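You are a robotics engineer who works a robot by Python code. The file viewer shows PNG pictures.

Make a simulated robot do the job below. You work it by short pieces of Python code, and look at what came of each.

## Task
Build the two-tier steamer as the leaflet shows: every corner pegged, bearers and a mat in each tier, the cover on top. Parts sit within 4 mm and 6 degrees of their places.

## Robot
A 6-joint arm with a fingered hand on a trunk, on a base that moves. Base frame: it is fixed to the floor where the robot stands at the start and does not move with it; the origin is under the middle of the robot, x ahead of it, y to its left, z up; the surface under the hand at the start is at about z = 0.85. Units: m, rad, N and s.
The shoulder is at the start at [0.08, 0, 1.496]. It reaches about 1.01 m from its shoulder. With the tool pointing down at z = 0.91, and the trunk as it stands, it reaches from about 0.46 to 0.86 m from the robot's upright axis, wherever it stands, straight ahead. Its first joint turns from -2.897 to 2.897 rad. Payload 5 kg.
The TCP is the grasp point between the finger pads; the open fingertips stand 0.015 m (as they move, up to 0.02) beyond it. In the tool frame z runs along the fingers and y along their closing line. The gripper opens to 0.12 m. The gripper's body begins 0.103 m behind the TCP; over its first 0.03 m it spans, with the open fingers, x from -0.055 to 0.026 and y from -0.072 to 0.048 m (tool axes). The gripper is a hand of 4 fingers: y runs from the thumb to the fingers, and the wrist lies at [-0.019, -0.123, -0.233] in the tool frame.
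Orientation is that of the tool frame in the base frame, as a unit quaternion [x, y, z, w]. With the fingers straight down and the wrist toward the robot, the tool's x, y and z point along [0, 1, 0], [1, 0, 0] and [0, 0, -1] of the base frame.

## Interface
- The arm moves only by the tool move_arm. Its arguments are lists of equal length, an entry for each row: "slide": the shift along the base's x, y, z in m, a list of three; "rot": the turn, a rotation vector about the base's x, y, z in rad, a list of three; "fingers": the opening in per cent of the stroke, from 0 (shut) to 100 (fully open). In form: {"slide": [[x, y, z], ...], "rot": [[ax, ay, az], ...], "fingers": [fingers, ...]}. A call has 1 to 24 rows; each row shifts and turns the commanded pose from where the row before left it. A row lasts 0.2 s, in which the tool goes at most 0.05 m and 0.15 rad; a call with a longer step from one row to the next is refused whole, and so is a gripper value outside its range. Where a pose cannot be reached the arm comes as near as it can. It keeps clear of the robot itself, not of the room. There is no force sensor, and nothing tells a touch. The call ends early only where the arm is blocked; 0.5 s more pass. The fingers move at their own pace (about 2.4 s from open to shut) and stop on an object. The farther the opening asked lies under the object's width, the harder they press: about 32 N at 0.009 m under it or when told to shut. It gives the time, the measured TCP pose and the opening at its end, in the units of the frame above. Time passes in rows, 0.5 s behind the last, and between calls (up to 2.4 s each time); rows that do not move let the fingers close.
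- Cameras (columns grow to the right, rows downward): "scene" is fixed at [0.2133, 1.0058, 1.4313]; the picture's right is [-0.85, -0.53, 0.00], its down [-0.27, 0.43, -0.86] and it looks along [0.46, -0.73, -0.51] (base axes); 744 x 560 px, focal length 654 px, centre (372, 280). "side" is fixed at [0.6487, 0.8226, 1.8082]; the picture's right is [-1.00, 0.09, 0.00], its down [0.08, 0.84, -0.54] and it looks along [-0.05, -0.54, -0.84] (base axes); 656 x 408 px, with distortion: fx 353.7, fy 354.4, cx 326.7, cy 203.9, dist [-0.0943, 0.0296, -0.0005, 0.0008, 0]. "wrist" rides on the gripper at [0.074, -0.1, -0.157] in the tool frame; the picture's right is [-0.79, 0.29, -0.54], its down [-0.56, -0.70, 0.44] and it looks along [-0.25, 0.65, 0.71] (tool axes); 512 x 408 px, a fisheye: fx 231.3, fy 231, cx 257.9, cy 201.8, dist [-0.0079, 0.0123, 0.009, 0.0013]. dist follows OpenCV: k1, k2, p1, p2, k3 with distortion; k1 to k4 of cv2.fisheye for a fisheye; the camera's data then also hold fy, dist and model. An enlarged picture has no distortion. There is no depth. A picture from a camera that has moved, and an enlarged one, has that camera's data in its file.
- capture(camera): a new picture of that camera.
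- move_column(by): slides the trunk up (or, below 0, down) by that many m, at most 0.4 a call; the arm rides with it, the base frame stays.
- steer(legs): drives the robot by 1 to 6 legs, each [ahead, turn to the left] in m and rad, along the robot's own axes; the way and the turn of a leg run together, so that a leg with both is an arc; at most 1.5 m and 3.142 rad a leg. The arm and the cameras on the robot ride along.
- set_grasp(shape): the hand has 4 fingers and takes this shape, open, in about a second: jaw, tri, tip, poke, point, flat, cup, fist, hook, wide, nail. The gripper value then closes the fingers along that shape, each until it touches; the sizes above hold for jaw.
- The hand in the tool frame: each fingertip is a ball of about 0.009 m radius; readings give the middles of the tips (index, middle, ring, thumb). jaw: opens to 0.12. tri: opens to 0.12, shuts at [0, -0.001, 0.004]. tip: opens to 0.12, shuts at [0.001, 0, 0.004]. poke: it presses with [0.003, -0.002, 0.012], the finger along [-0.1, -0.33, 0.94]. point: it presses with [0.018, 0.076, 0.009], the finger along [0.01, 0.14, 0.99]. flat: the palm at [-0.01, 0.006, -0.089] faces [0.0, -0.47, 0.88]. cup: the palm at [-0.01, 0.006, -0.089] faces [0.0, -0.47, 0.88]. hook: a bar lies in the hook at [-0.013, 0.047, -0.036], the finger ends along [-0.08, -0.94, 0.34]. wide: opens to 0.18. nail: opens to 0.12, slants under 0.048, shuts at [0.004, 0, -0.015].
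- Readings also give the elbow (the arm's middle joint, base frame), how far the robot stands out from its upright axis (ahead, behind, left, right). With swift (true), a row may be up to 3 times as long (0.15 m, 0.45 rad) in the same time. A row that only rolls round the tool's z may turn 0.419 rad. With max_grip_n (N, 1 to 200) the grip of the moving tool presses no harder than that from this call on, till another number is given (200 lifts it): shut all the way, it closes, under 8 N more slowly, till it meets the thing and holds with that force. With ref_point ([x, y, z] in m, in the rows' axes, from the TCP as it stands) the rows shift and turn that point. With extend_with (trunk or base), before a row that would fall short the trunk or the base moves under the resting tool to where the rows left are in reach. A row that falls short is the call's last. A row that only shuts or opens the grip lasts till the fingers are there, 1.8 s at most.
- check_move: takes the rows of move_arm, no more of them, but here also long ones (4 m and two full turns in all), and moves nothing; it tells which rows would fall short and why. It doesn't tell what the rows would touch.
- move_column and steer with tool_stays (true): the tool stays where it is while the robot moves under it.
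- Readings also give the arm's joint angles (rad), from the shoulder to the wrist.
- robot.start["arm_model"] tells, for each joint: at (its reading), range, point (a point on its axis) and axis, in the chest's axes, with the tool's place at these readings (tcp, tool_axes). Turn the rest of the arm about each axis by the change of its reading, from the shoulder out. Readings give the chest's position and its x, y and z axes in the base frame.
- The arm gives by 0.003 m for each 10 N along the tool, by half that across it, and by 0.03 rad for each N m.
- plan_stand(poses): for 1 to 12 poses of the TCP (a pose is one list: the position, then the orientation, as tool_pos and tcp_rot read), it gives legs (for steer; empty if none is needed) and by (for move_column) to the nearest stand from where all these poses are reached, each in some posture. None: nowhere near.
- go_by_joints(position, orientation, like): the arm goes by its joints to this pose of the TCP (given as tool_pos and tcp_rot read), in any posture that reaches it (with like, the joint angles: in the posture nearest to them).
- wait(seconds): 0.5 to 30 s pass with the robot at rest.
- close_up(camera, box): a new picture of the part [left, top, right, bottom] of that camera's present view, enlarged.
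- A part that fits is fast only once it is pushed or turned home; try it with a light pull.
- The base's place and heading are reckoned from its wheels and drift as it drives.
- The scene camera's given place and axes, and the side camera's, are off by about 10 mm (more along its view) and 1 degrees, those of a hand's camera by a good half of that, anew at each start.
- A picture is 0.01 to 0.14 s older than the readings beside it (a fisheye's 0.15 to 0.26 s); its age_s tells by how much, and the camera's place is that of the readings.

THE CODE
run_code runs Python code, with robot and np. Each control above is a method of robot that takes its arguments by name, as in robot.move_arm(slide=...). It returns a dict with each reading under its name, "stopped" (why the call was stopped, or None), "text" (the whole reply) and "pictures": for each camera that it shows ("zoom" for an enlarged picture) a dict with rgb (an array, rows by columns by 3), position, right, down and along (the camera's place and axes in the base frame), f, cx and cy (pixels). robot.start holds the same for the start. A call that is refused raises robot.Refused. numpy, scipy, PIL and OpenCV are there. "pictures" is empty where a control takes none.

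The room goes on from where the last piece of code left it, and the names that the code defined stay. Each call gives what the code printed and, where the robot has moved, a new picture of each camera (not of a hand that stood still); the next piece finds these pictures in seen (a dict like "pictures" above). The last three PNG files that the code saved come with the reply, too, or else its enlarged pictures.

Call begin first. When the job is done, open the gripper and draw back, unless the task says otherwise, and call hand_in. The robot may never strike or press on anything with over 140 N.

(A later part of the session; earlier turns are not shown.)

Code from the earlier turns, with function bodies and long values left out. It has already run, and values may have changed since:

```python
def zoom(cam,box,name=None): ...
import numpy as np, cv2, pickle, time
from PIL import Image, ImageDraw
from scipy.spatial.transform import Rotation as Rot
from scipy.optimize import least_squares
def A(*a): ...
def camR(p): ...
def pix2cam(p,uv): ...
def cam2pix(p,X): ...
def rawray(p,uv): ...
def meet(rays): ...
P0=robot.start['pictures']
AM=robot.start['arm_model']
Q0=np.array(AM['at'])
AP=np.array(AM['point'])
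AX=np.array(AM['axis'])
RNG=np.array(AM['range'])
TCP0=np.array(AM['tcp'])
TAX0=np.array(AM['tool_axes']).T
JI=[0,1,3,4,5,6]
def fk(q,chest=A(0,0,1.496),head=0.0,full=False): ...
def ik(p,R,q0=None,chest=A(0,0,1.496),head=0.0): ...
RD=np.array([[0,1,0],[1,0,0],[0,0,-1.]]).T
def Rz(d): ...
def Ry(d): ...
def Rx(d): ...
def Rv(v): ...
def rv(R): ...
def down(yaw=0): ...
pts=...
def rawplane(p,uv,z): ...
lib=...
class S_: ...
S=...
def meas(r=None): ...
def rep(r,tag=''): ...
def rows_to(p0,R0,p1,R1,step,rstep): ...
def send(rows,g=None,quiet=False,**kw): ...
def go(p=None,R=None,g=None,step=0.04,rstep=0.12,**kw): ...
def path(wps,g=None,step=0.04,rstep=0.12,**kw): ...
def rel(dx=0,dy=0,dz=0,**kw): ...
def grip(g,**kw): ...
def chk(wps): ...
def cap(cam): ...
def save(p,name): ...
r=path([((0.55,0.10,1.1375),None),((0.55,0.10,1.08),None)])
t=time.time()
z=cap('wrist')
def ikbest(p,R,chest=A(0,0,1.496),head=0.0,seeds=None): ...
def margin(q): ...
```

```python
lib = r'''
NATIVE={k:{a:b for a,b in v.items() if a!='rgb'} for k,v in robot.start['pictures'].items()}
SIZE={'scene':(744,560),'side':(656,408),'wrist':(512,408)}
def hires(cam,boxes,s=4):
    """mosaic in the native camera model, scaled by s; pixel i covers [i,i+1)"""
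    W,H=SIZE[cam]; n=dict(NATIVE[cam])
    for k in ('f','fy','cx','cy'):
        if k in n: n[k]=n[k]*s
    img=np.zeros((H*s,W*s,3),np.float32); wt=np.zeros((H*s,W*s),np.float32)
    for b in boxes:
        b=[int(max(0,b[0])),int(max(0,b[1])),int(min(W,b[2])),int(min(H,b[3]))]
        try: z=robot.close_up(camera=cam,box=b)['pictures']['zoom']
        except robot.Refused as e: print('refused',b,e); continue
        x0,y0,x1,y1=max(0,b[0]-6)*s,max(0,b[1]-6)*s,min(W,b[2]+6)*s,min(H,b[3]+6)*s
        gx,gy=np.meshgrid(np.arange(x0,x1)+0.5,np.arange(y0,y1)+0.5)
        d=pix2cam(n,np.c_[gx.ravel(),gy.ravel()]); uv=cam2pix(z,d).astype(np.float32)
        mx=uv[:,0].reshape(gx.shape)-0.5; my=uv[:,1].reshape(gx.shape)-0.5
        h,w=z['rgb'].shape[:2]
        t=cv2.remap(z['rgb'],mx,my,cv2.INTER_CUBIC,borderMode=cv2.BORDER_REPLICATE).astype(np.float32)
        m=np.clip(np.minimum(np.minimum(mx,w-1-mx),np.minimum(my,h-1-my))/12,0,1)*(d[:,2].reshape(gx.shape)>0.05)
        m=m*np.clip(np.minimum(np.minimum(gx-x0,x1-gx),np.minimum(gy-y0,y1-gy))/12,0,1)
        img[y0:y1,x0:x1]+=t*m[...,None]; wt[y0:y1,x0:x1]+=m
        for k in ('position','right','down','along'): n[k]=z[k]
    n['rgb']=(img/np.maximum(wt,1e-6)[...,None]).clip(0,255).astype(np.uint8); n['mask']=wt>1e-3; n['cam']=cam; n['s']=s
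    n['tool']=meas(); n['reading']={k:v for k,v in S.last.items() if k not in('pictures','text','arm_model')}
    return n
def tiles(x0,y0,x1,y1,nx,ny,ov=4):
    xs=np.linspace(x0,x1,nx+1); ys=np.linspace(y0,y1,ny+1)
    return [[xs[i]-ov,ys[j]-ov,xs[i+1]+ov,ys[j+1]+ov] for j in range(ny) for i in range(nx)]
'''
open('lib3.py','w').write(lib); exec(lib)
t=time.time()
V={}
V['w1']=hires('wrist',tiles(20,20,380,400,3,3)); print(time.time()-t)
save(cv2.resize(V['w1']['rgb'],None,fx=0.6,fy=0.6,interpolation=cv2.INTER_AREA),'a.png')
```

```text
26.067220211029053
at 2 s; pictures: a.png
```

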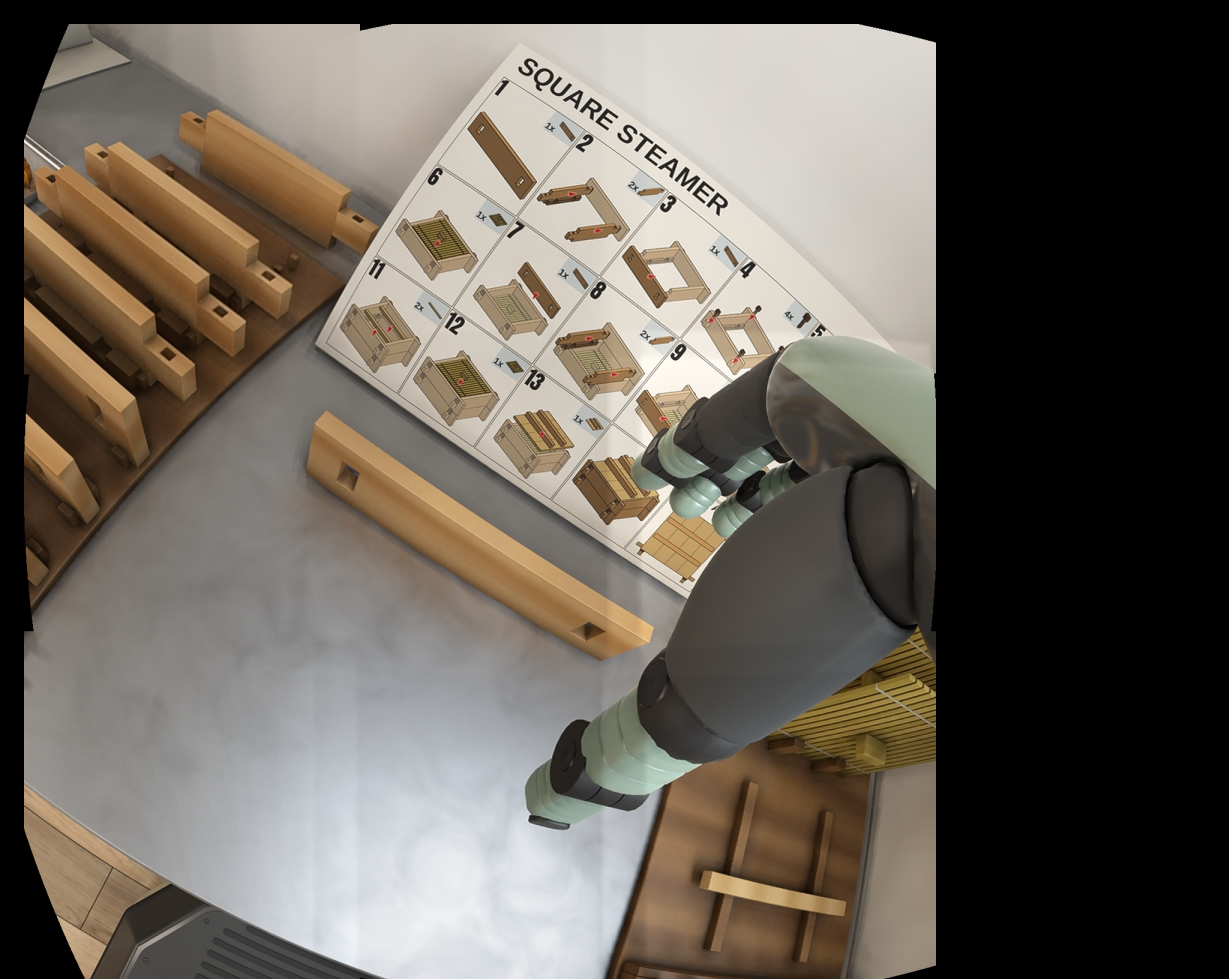

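```python
V['scene0']=hires('scene',tiles(70,70,670,560,4,4),s=4)
V['side0']=hires('side',tiles(200,25,450,375,2,4),s=5)
poses={'w2':((0.56,0.27,1.02),down(0)),'w3':((0.58,0.42,1.03),down(20)),'w4':((0.56,0.22,1.0),down(60)),
'w5':((0.55,0.08,1.0),down(35)),'w6':((0.58,0.12,1.0),Ry(-20)@down(-35)),'w7':((0.52,-0.12,1.03),down(-10)),'w8':((0.52,0.10,1.03),Ry(20)@down(0))}
for k,(p,R) in poses.items():
    q,e=ikbest(p,R); print(k,np.round(q,2),round(e,4),round(margin(q),2),fk(q,full=True)[2][3])
chk(list(poses.values()))
```

```text
w2 [-0.61  0.22  0.    1.9  -0.35 -1.57  0.51] 0.0 0.44 [0.1838 0.0729 1.1073]
w3 [-0.74  0.45  0.    1.59 -0.24 -1.43  0.35] 0.0 0.58 [0.2347 0.1424 1.1453]
w4 [-0.23  0.23  0.    1.83  0.45 -1.58 -0.7 ] 0.0 0.43 [0.2056 0.03   1.108 ]
w5 [ 0.02  0.07  0.    2.03  0.36 -1.56 -0.53] 0.0 0.45 [ 0.1485 -0.0011  1.0929]
w6 [-0.51 -0.02  0.    1.98 -0.74 -1.35  1.12] 0.0 0.59 [0.1072 0.0152 1.0883]
w7 [ 0.36  0.01  0.    2.21  0.11 -1.58 -0.15] 0.0 0.36 [ 0.1196 -0.0147  1.0893]
w8 [-0.2   0.21  0.    2.04 -0.06 -1.96  0.16] 0.0 0.05 [0.2018 0.0243 1.1064]
every row is in reach
fingertips at the last pose, as now bent (base frame): [[0.583, 0.106, 1.003], [0.583, 0.084, 1.002], [0.585, 0.062, 1.006], [0.454, 0.098, 1.052]]
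at 2 s; pictures: scene, wrist, side, 057_zoom.png, 058_zoom.png, 059_zoom.png
```

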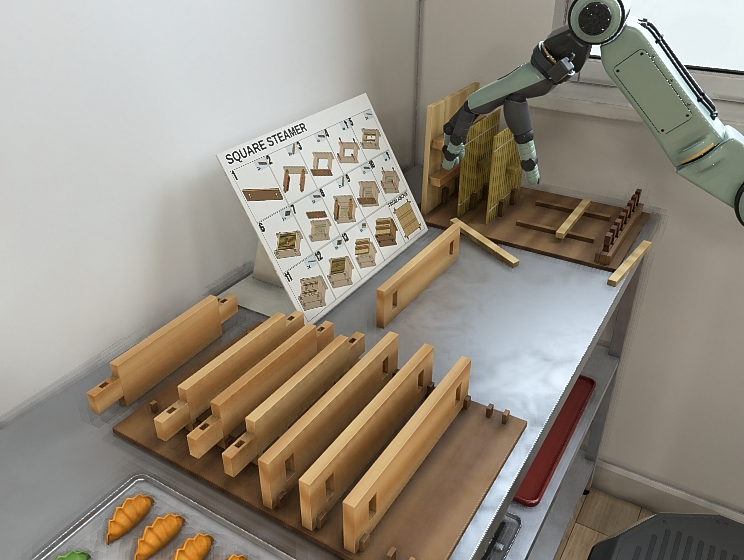

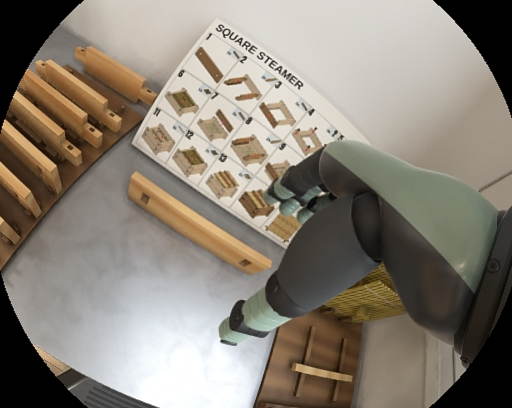

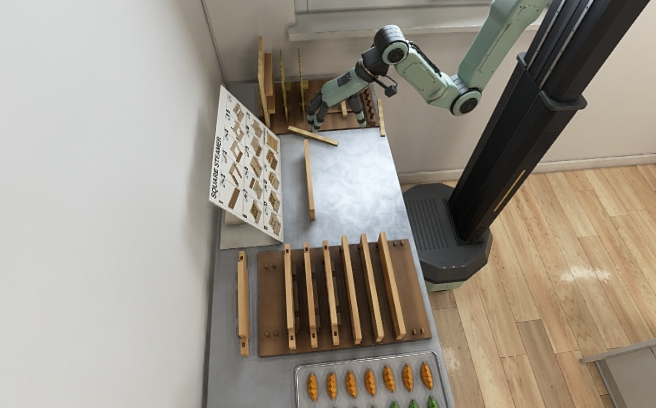

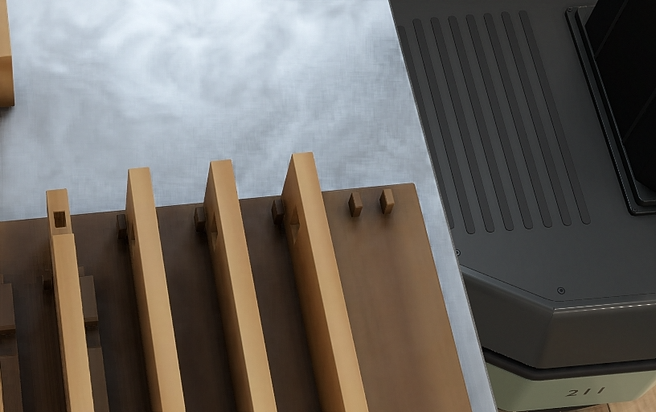

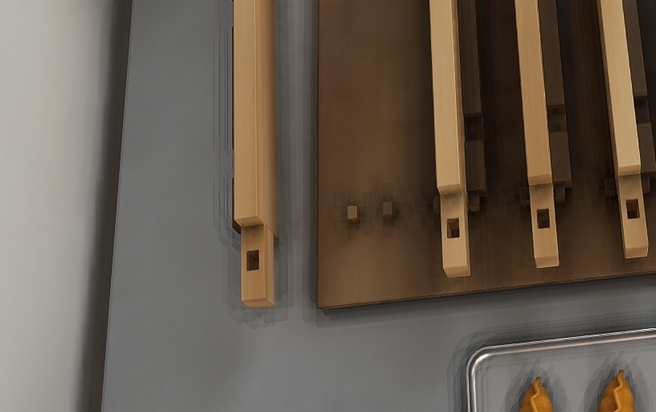

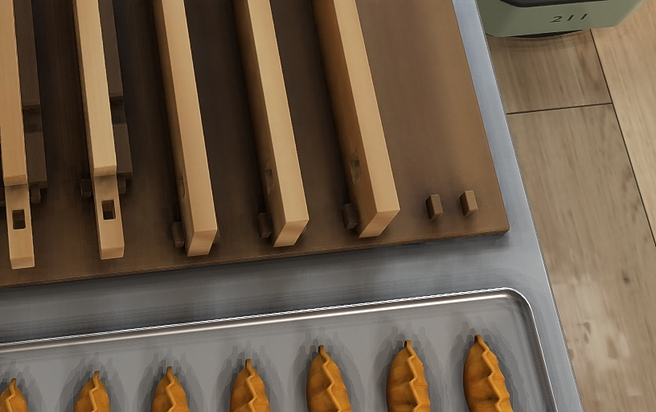

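```python
def settle(t=0.5):
    r=robot.wait(seconds=t); S.last=r; return r
def tiny(): save(np.zeros((8,8,3),np.uint8),'t.png')
for k,(p,R) in poses.items():
    go(p,R); rep(settle(),'   settled')
    V[k]=hires('wrist',tiles(20,20,380,400,3,3))
    if k=='w3':
        V['scene1']=hires('scene',tiles(380,70,670,300,2,2),s=4)
        V['side1']=hires('side',tiles(235,25,400,160,2,2),s=5)
pickle.dump(V,open('V0.pkl','wb'))
ims=[cv2.resize(V[k]['rgb'][:,:1600],None,fx=0.3,fy=0.3,interpolation=cv2.INTER_AREA) for k in ['w2','w3','w4','w5','w6','w7']]
save(np.vstack([np.hstack(ims[:3]),np.hstack(ims[3:])]),'a.png')
```

```text
t=4.2 p [0.5613 0.2727 1.022 ] err mm [1.3 2.7 2. ] rot err deg [-0.16  0.    0.  ] w 0.1196 
   settled t=4.7 p [0.5615 0.2729 1.0219] err mm [1.5 2.9 1.9] rot err deg [0. 0. 0.] w 0.1196 
 t=6.0 p [0.5812 0.4185 1.0332] err mm [ 1.2 -1.5  3.2] rot err deg [-0.03  0.16  0.11] w 0.1196 
   settled t=6.5 p [0.5814 0.4182 1.0334] err mm [ 1.4 -1.8  3.4] rot err deg [-0.13 -0.19 -0.05] w 0.1196 
 t=8.1 p [0.5627 0.2169 0.9988] err mm [ 2.7 -3.1 -1.2] rot err deg [ 0.46 -0.48 -0.02] w 0.1197 
   settled t=8.6 p [0.5621 0.2176 0.9992] err mm [ 2.1 -2.4 -0.8] rot err deg [ 0.27 -0.31 -0.13] w 0.1197 
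 t=9.8 p [0.549  0.0785 1.0008] err mm [-1.  -1.5  0.8] rot err deg [ 0.46 -0.11 -0.38] w 0.1197 
   settled t=10.3 p [0.5502 0.0789 0.9999] err mm [ 0.2 -1.1 -0.1] rot err deg [ 0.    0.   -0.28] w 0.1197 
 t=12.9 p [0.5796 0.1192 1.001 ] err mm [-0.4 -0.8  1. ] rot err deg [-0.3  -0.3  -0.26] w 0.1197 
   settled t=13.4 p [0.5796 0.1191 1.0008] err mm [-0.4 -0.9  0.8] rot err deg [-0.27 -0.14 -0.15] w 0.1197 
 t=15.2 p [ 0.5197 -0.1222  1.0281] err mm [-0.3 -2.2 -1.9] rot err deg [ 0.22 -0.26  0.02] w 0.1197 
   settled t=15.7 p [ 0.5199 -0.1215  1.0285] err mm [-0.1 -1.5 -1.5] rot err deg [0.09 0.07 0.02] w 0.1197 
 t=17.4 p [0.519  0.0969 1.0332] err mm [-1.  -3.1  3.2] rot err deg [-0.15  0.03  0.11] w 0.1197 
   settled t=17.9 p [0.5192 0.0971 1.033 ] err mm [-0.8 -2.9  3. ] rot err deg [-0.07 -0.05  0.09] w 0.1197
at 18 s; pictures: scene, wrist, side, a.png
```

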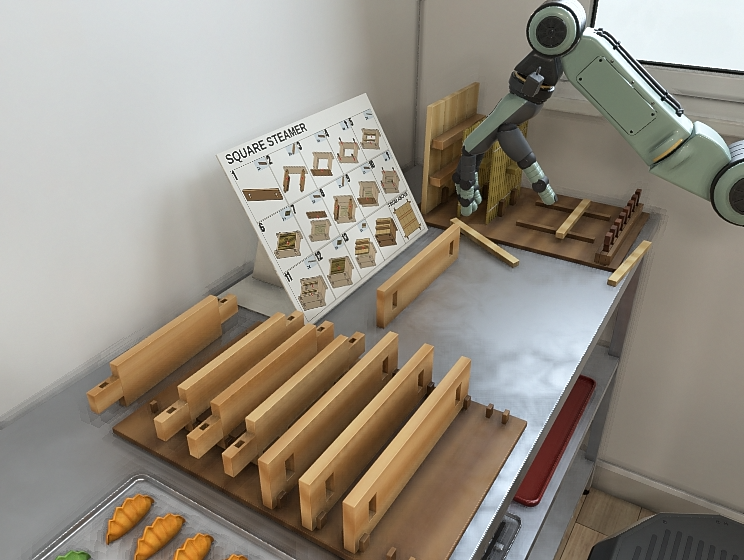

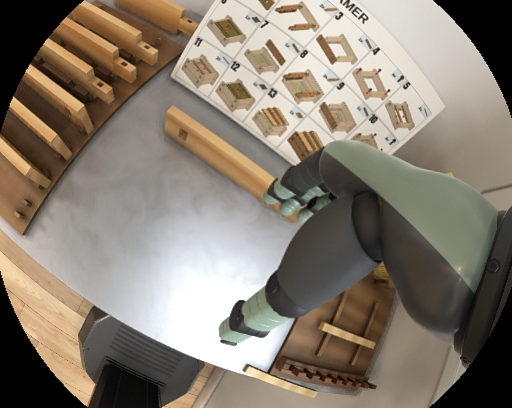

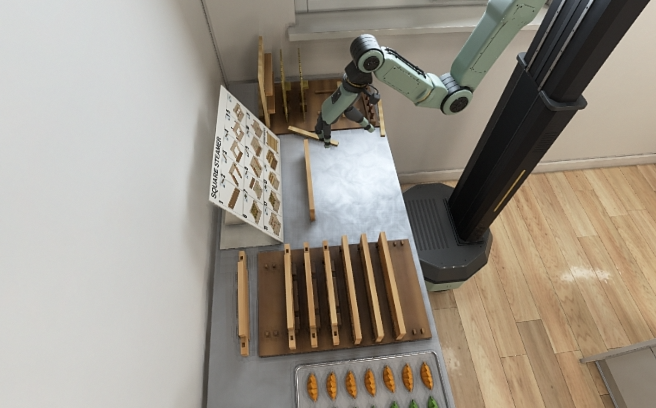

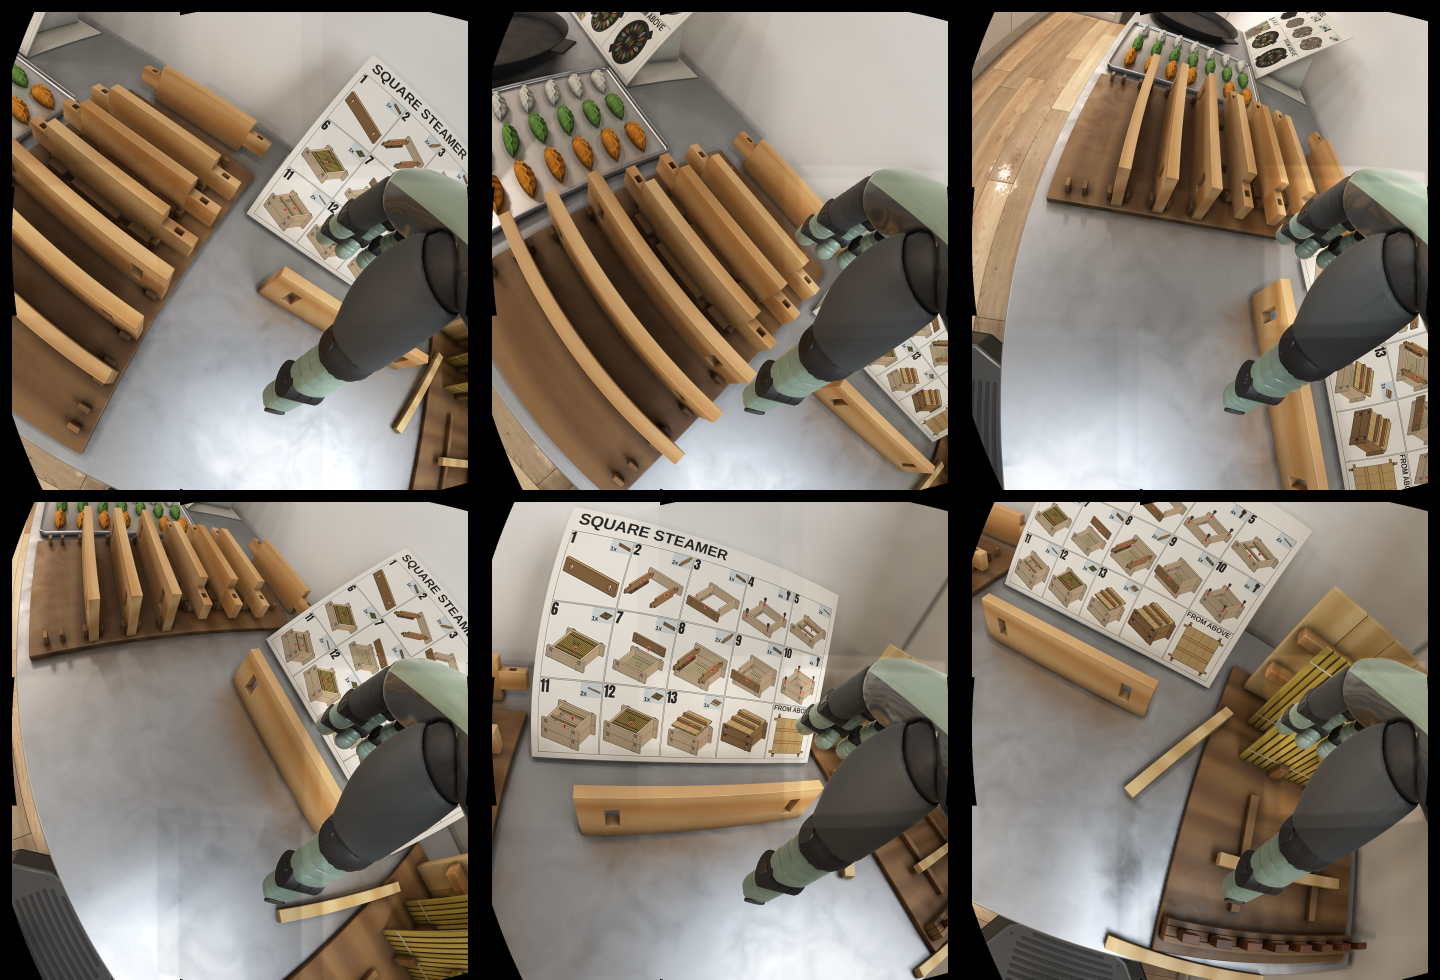

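```python
lib = r'''
if 'CAL' not in globals(): CAL={k:np.zeros(6) for k in ('wrist','scene','side')}
def vpose(v,cal=None,own=None):
    c=(cal or CAL)[v['cam']]
    R=v.get('_R')
    if R is None: R=v['_R']=camR(v)
    o=np.array(v['position'],float)+R@c[3:]; R=R@Rv(c[:3])
    B=v.get('B')     # reckoned frame -> world
    if B is not None: o=B[0]@o+B[1]; R=B[0]@R
    e=v.get('own') if own is None else own
    if e is not None: o=o+e[3:]; R=Rv(e[:3])@R
    return o,R
def proj(v,X,pose=None):
    o,R=pose or vpose(v); return cam2pix(v,(np.atleast_2d(X)-o)@R)
def ray(v,uv):
    o,R=vpose(v); return o,pix2cam(v,uv)@R.T
def onz(v,uv,z):
    o,d=ray(v,uv); return np.squeeze(o+d*((z-o[2])/d[:,2:3]))
def warp(v,X):
    sh=X.shape[:2]; uv=proj(v,X.reshape(-1,3)).astype(np.float32)-0.5
    return cv2.remap(v['rgb'],uv[:,0].reshape(sh),uv[:,1].reshape(sh),cv2.INTER_CUBIC)
def rect(v,O,U,W,w,h,res):
    gx,gy=np.meshgrid((np.arange(int(w/res))+0.5)*res,(np.arange(int(h/res))+0.5)*res)
    return warp(v,O+gx[...,None]*U+gy[...,None]*W)
def look(v,T,width,size=(800,600),up=A(0,0,1)):
    """virtual upright pinhole view of v, aimed at T, 'width' metres across"""
    o,R=vpose(v); a=np.array(T,float)-o; dist=np.linalg.norm(a); a/=dist
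    r=np.cross(a,up); r/=np.linalg.norm(r); d=np.cross(a,r)
    f=size[0]*dist/width
    gx,gy=np.meshgrid((np.arange(size[0])+0.5-size[0]/2)/f,(np.arange(size[1])+0.5-size[1]/2)/f)
    img=warp(v,o+a+gx[...,None]*r+gy[...,None]*d)
    return dict(rgb=img,position=o,right=r,down=d,along=a,f=f,cx=size[0]/2,cy=size[1]/2,cam='virt')
CAL['virt']=np.zeros(6)
'''
open('lib4.py','w').write(lib); exec(lib)
LO=A(0.895,0.36,1.11); LU=A(0,-1,0); LW=A(0.74-0.894,0,0.85-1.10); LW/=np.linalg.norm(LW)
RES=0.0003
RC={k:rect(v,LO,LU,LW,0.47,0.33,RES) for k,v in V.items()}
save(RC['w6'],'a.png')
ims=[cv2.resize(RC[k],None,fx=0.25,fy=0.25,interpolation=cv2.INTER_AREA) for k in ['w1','w2','w3','w4','w5','w7','w8','scene0','side0']]
save(np.vstack([np.hstack(ims[:3]),np.hstack(ims[3:6]),np.hstack(ims[6:])]),'b.png')
```

```text
at 18 s; pictures: a.png, b.png
```

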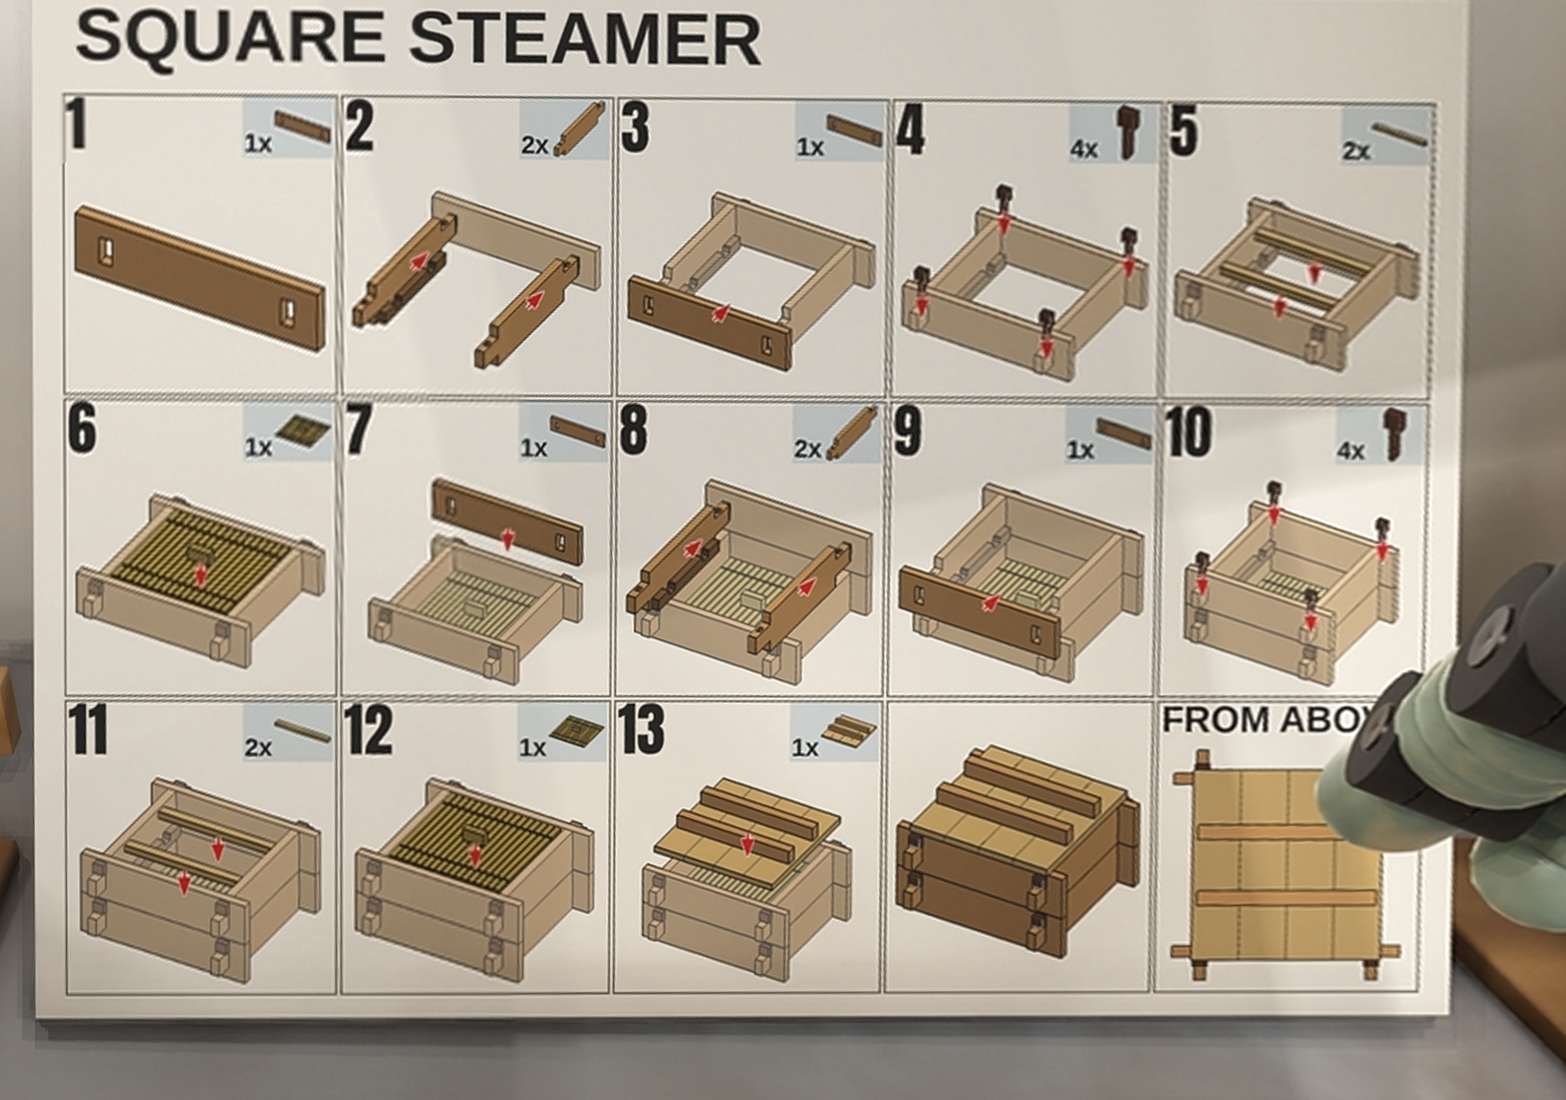

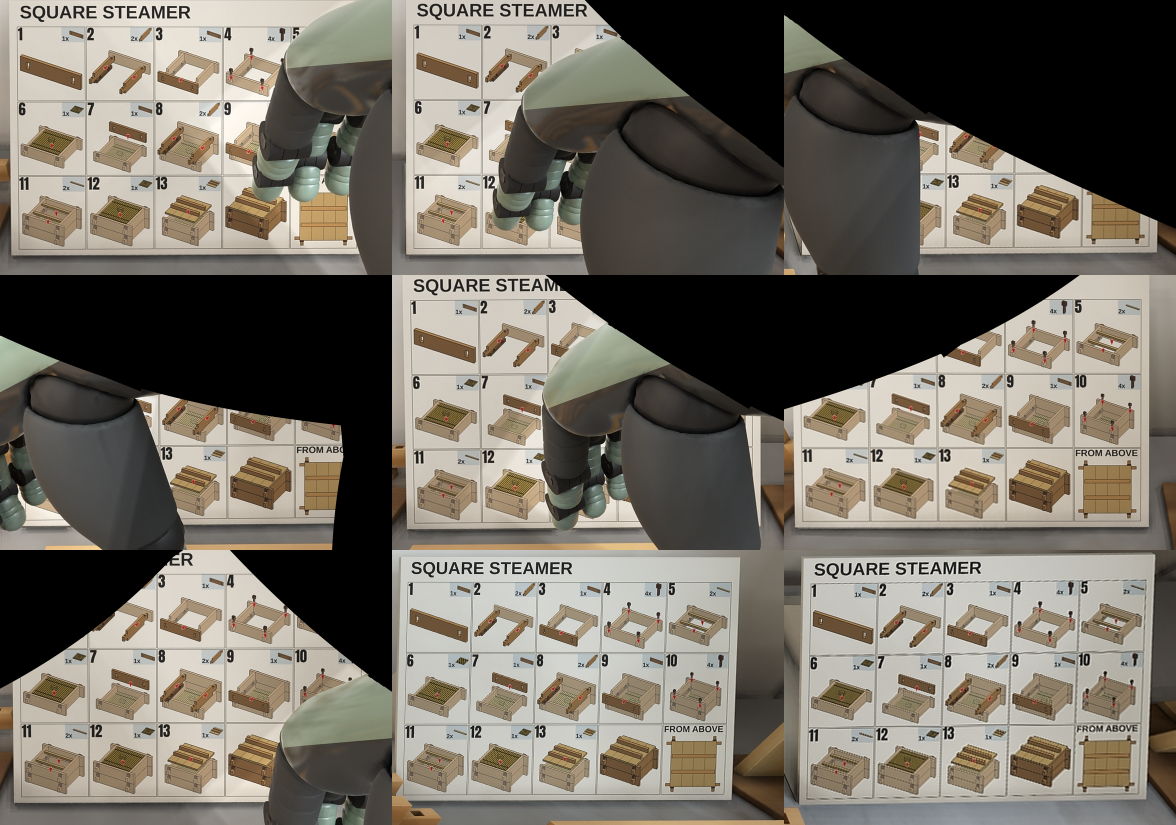

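```python
def gray(im):
    g=cv2.cvtColor(im,cv2.COLOR_RGB2GRAY).astype(np.float32)
    return cv2.GaussianBlur(g,(0,0),2.0)-cv2.GaussianBlur(g,(0,0),12)
G={k:gray(RC[k]) for k in RC if k not in('scene1','side1')}
ref='scene0'
cs=cv2.goodFeaturesToTrack(G[ref],300,0.03,45,blockSize=25).reshape(-1,2).astype(int)
cs=np.array([c for c in cs if 80<c[0]<1330 and 60<c[1]<950])
sift=cv2.SIFT_create(4000)
def kd(k): return sift.detectAndCompute(cv2.cvtColor(RC[k],cv2.COLOR_RGB2GRAY),None)
kr,dr=kd(ref)
OBS=[]  # (view, point id, uv)
def to3(xy): return LO+(xy[...,0:1]+0.5)*RES*LU+(xy[...,1:2]+0.5)*RES*LW
for k in G:
    if k==ref: Hm=np.eye(3)
    else:
        kk,dd=kd(k); ms=cv2.BFMatcher().knnMatch(dr,dd,k=2)
        ms=[a for a,b in ms if a.distance<0.8*b.distance and np.hypot(*(np.array(kr[a.queryIdx].pt)-kk[a.trainIdx].pt))<150]
        Hm,inl=cv2.findHomography(np.float32([kr[m.queryIdx].pt for m in ms]),np.float32([kk[m.trainIdx].pt for m in ms]),cv2.RANSAC,3)
    Wp=cv2.warpPerspective(G[k],Hm,G[ref].shape[::-1],flags=cv2.INTER_LINEAR|cv2.WARP_INVERSE_MAP)
    n=0
    for i,c in enumerate(cs):
        h=36; s=8
        T=G[ref][c[1]-h:c[1]+h+1,c[0]-h:c[0]+h+1]; I=Wp[c[1]-h-s:c[1]+h+s+1,c[0]-h-s:c[0]+h+s+1]
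        m=cv2.matchTemplate(I,T,cv2.TM_CCOEFF_NORMED); y,x=np.unravel_index(m.argmax(),m.shape)
        if m.max()<0.88 or not(0<x<2*s and 0<y<2*s): continue
        dx=0.5*(m[y,x-1]-m[y,x+1])/(m[y,x-1]-2*m[y,x]+m[y,x+1]); dy=0.5*(m[y-1,x]-m[y+1,x])/(m[y-1,x]-2*m[y,x]+m[y+1,x])
        xy=cv2.perspectiveTransform(np.array([[[c[0]+x+dx-s,c[1]+y+dy-s]]],float),Hm)[0,0]
        OBS.append((k,i,proj(V[k],to3(xy))[0])); n+=1
    print(k,n)
ks=list(G); wk=[k for k in ks if k[0]=='w']
OB={k:(np.array([o[1] for o in OBS if o[0]==k]),pix2cam(V[k],np.array([o[2] for o in OBS if o[0]==k]))) for k in ks}
def leafres(cal,own,plane):
    # each ray is cut with the plane; residual = spread of the cuts
    n=Rv([0,plane[0],plane[1]])@np.cross(LU,LW); O=LO+plane[2]*n
    Xs={}; Sx=np.zeros((len(cs),3)); N=np.zeros(len(cs))
    for k in ks:
        o,R=vpose(V[k],cal,own.get(k)); d=OB[k][1]@R.T
        X=o+d*(((O-o)@n)/(d@n))[:,None]; Xs[k]=X; Sx[OB[k][0]]+=X; N[OB[k][0]]+=1
    M=Sx/np.maximum(N,1)[:,None]
    return {k:Xs[k]-M[OB[k][0]] for k in ks},M
def unpack(x):
    cal={'wrist':x[0:6],'scene':x[6:12],'side':x[12:18]}; own={k:x[21+6*i:27+6*i] for i,k in enumerate(wk)}
    return cal,own,x[18:21]
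def F(x,so=1):
    cal,own,pl=unpack(x); r,M=leafres(cal,own,pl)
    out=[np.concatenate([r[k].ravel() for k in ks])/0.0002]
    out.append(x[:18]/np.tile([0.015]*3+[0.01]*3,3))
    out.append(x[21:]/np.tile([0.001]*3+[0.0005]*3,len(wk))/so)
    return np.concatenate(out)
for so in (0.01,1):
    s=least_squares(F,np.zeros(21+6*len(wk)),args=(so,),x_scale=0.001)
    cal,own,pl=unpack(s.x); r,M=leafres(cal,own,pl)
    print(so,{k:round(float(np.sqrt((r[k]**2).sum(1).mean())*1000),2) for k in ks})
    for k in cal: print(k,np.degrees(cal[k][:3]),cal[k][3:]*1000)
    for k in own: print('  ',k,np.round(np.degrees(own[k][:3]),2),np.round(own[k][3:]*1000,2))
tiny()
```

```text
w1 113
scene0 156
side0 155
w2 46
w3 28
w4 30
w5 60
w6 153
w7 122
w8 100
0.01 {'w1': 1.36, 'scene0': 0.15, 'side0': 0.17, 'w2': 0.71, 'w3': 0.82, 'w4': 0.39, 'w5': 0.56, 'w6': 0.38, 'w7': 0.45, 'w8': 1.21}
wrist [ 0.7918  0.3107 -0.1765] [-3.1239  0.9553  5.1468]
scene [ 0.5406 -0.3037 -0.0534] [ 14.7503   4.8128 -21.6158]
side [ 0.2217 -0.5355  0.0411] [7.8763 6.242  1.6211]
   w1 [-0.01 -0.   -0.01] [ 0.02 -0.09  0.03]
   w2 [0. 0. 0.] [-0.01  0.01 -0.02]
   w3 [0. 0. 0.] [-0.    0.01 -0.01]
   w4 [-0.  0. -0.] [-0. -0. -0.]
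   w5 [-0. -0. -0.] [ 0.01 -0.01  0.  ]
   w6 [ 0. -0. -0.] [-0.   -0.    0.01]
   w7 [ 0. -0.  0.] [-0.01  0.02  0.01]
   w8 [0.   0.   0.01] [-0.01  0.07 -0.02]
1 {'w1': 0.05, 'scene0': 0.04, 'side0': 0.09, 'w2': 0.04, 'w3': 0.05, 'w4': 0.04, 'w5': 0.05, 'w6': 0.04, 'w7': 0.05, 'w8': 0.04}
wrist [ 0.5443  0.2744 -0.0828] [-1.8355 -1.1222  4.3803]
scene [ 0.3604 -0.1016 -0.0441] [ 11.1185  -0.4891 -21.348 ]
side [ 0.1019 -0.1994  0.1162] [1.2386 2.7049 1.0174]
   w1 [-0.07  0.03 -0.06] [ 0.08 -0.85  1.08]
   w2 [-0.02  0.01 -0.  ] [-0.13 -0.17 -0.14]
   w3 [ 0.07 -0.02  0.01] [ 0.18 -0.26 -0.48]
   w4 [-0.03  0.03  0.02] [-0.68  0.15  0.06]
   w5 [ 0.02 -0.03 -0.04] [ 0.77 -0.21 -0.09]
   w6 [ 0.03 -0.04 -0.08] [ 0.3   0.22 -0.15]
   w7 [0.05 0.   0.06] [-0.71  0.27  0.09]
   w8 [-0.01  0.02  0.1 ] [ 0.24  0.81 -0.39]
at 18 s; pictures: t.png
```

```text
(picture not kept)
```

```python
CAL.update({k:cal[k].copy() for k in cal})
for k in own: V[k]['own']=own[k].copy()
LEAFPTS=M.copy()
def tri(*obs):
    X,e=meet([ray(v,uv) for v,uv in obs]); return X,np.round(np.array(e)*1000,1)
a=look(V['w6'],(0.65,0.14,0.885),0.36,(1200,500)); save(a,'a.png')
b=look(V['w5'],(0.68,0.42,0.885),0.30,(1200,700)); save(b,'b.png')
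c=look(V['w3'],(0.64,0.52,0.885),0.36,(1200,700)); save(c,'c.png')
```

```text
at 18 s; pictures: a.png, b.png, c.png
```

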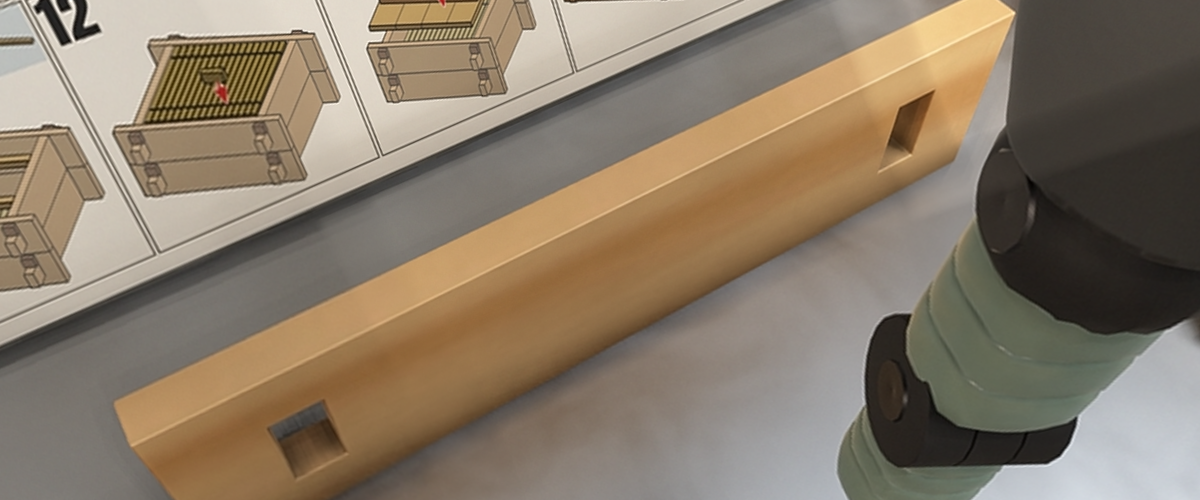

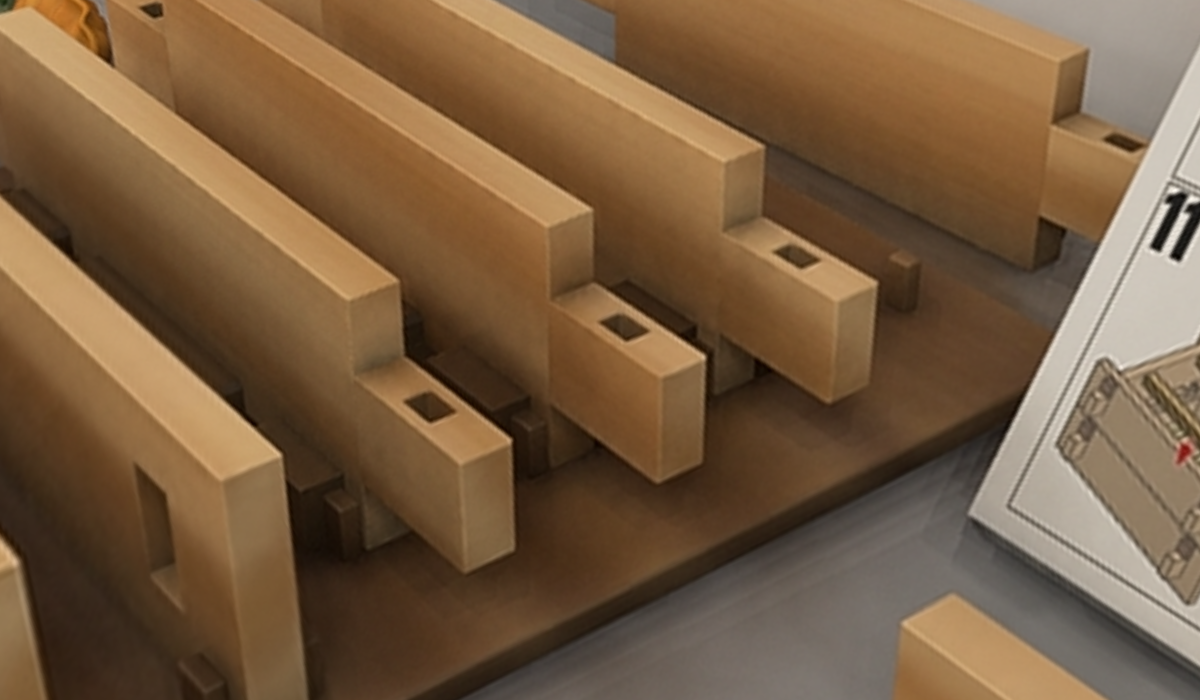

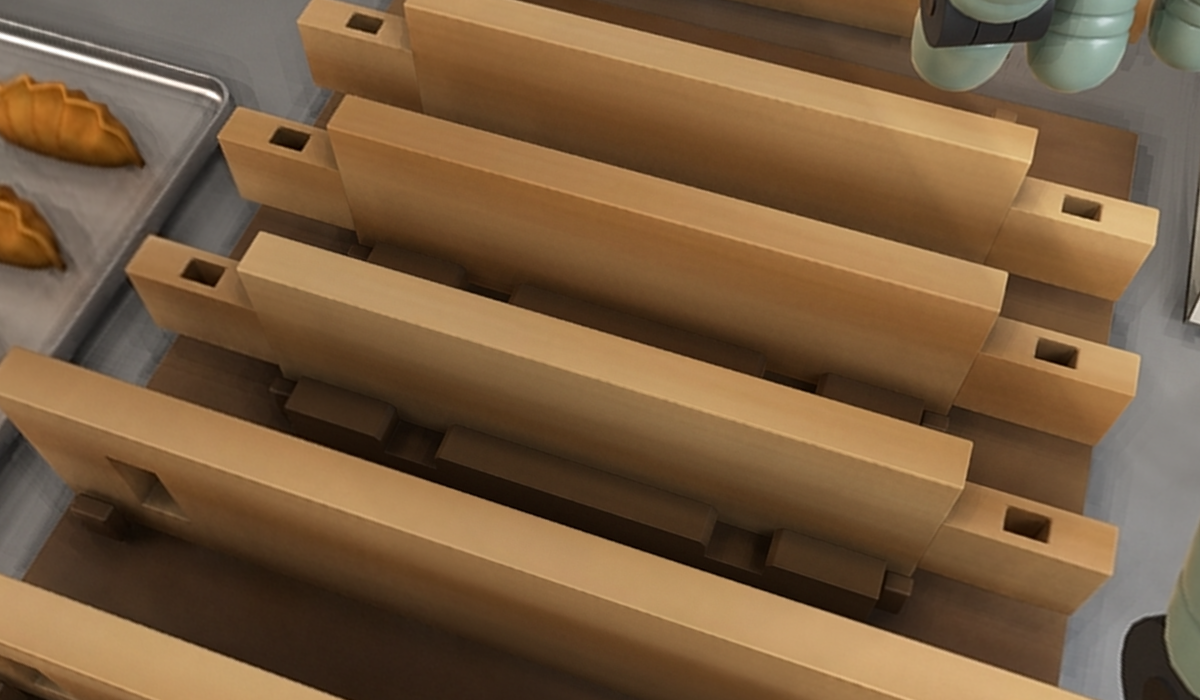

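```python
for n,(p,q) in {'body top -x':((350,300),(965,487)),'body top +x':((400,282),(971,441)),'ten top -x':((462,462),(1114,574)),'ten top +x':((513,438),(1117,527)),'ten bot':((467,573),(1073,614)),
 'T2 body top':((550,227),(1002,312)),'T3 body top':((724,161),(1031,163)),'ledge top':((300,492),(878,597))}.items():
    print(n,tri((b,p),(c,q)))
zt=tri((b,(350,300)),(c,(965,487)))[0][2]; zn=tri((b,(462,462)),(c,(1114,574)))[0][2]
print(onz(c,[(237,267),(260,233),(0,388),(10,350)],zt)); print(onz(c,[(126,271),(149,237),(181,277),(192,258),(224,266),(214,288),(1003,533),(1007,506),(1051,516),(1048,543)],zn))
zl=tri((b,(300,492)),(c,(878,597)))[0][2]
print('ledge',onz(c,[(285,408),(298,379),(380,437),(435,457),(449,426),(708,542),(717,510),(766,563),(878,597)],zl))
d=look(V['scene0'],(0.65,0.14,0.885),0.25,(900,700)); save(d,'a.png')
e=look(V['w1'],(0.65,0.14,0.885),0.36,(1000,600)); save(e,'b.png')
```

```text
body top -x (array([0.6082, 0.4154, 0.928 ]), array([0.2, 0.2]))
body top +x (array([0.6215, 0.4162, 0.9274]), array([0.1, 0.1]))
ten top -x (array([0.6084, 0.3732, 0.9085]), array([0., 0.]))
ten top +x (array([0.6217, 0.3739, 0.9084]), array([0.3, 0.3]))
ten bot (array([0.6085, 0.3732, 0.8788]), array([0., 0.]))
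T2 body top (array([0.6621, 0.4157, 0.9279]), array([0.1, 0.1]))
T3 body top (array([0.7158, 0.4168, 0.9281]), array([0., 0.]))
ledge top (array([0.5958, 0.4234, 0.8768]), array([0.3, 0.3]))
[[0.6063 0.6116 0.928 ]
 [0.6186 0.6113 0.928 ]
 [0.5527 0.6493 0.928 ]
 [0.5631 0.6535 0.928 ]]
[[0.6048 0.6527 0.9085]
 [0.6178 0.653  0.9085]
 [0.6084 0.6367 0.9085]
 [0.6154 0.6372 0.9085]
 [0.616  0.627  0.9085]
 [0.6082 0.6259 0.9085]
 [0.6099 0.4009 0.9085]
 [0.6176 0.4012 0.9085]
 [0.6187 0.3902 0.9085]
 [0.611  0.3898 0.9085]]
ledge [[0.5935 0.6033 0.8768]
 [0.6038 0.6044 0.8768]
 [0.5943 0.5724 0.8768]
 [0.5938 0.5545 0.8768]
 [0.6046 0.5548 0.8768]
 [0.5956 0.4717 0.8768]
 [0.6058 0.4722 0.8768]
 [0.5952 0.4548 0.8768]
 [0.5961 0.4234 0.8768]]
at 18 s; pictures: a.png, b.png
```

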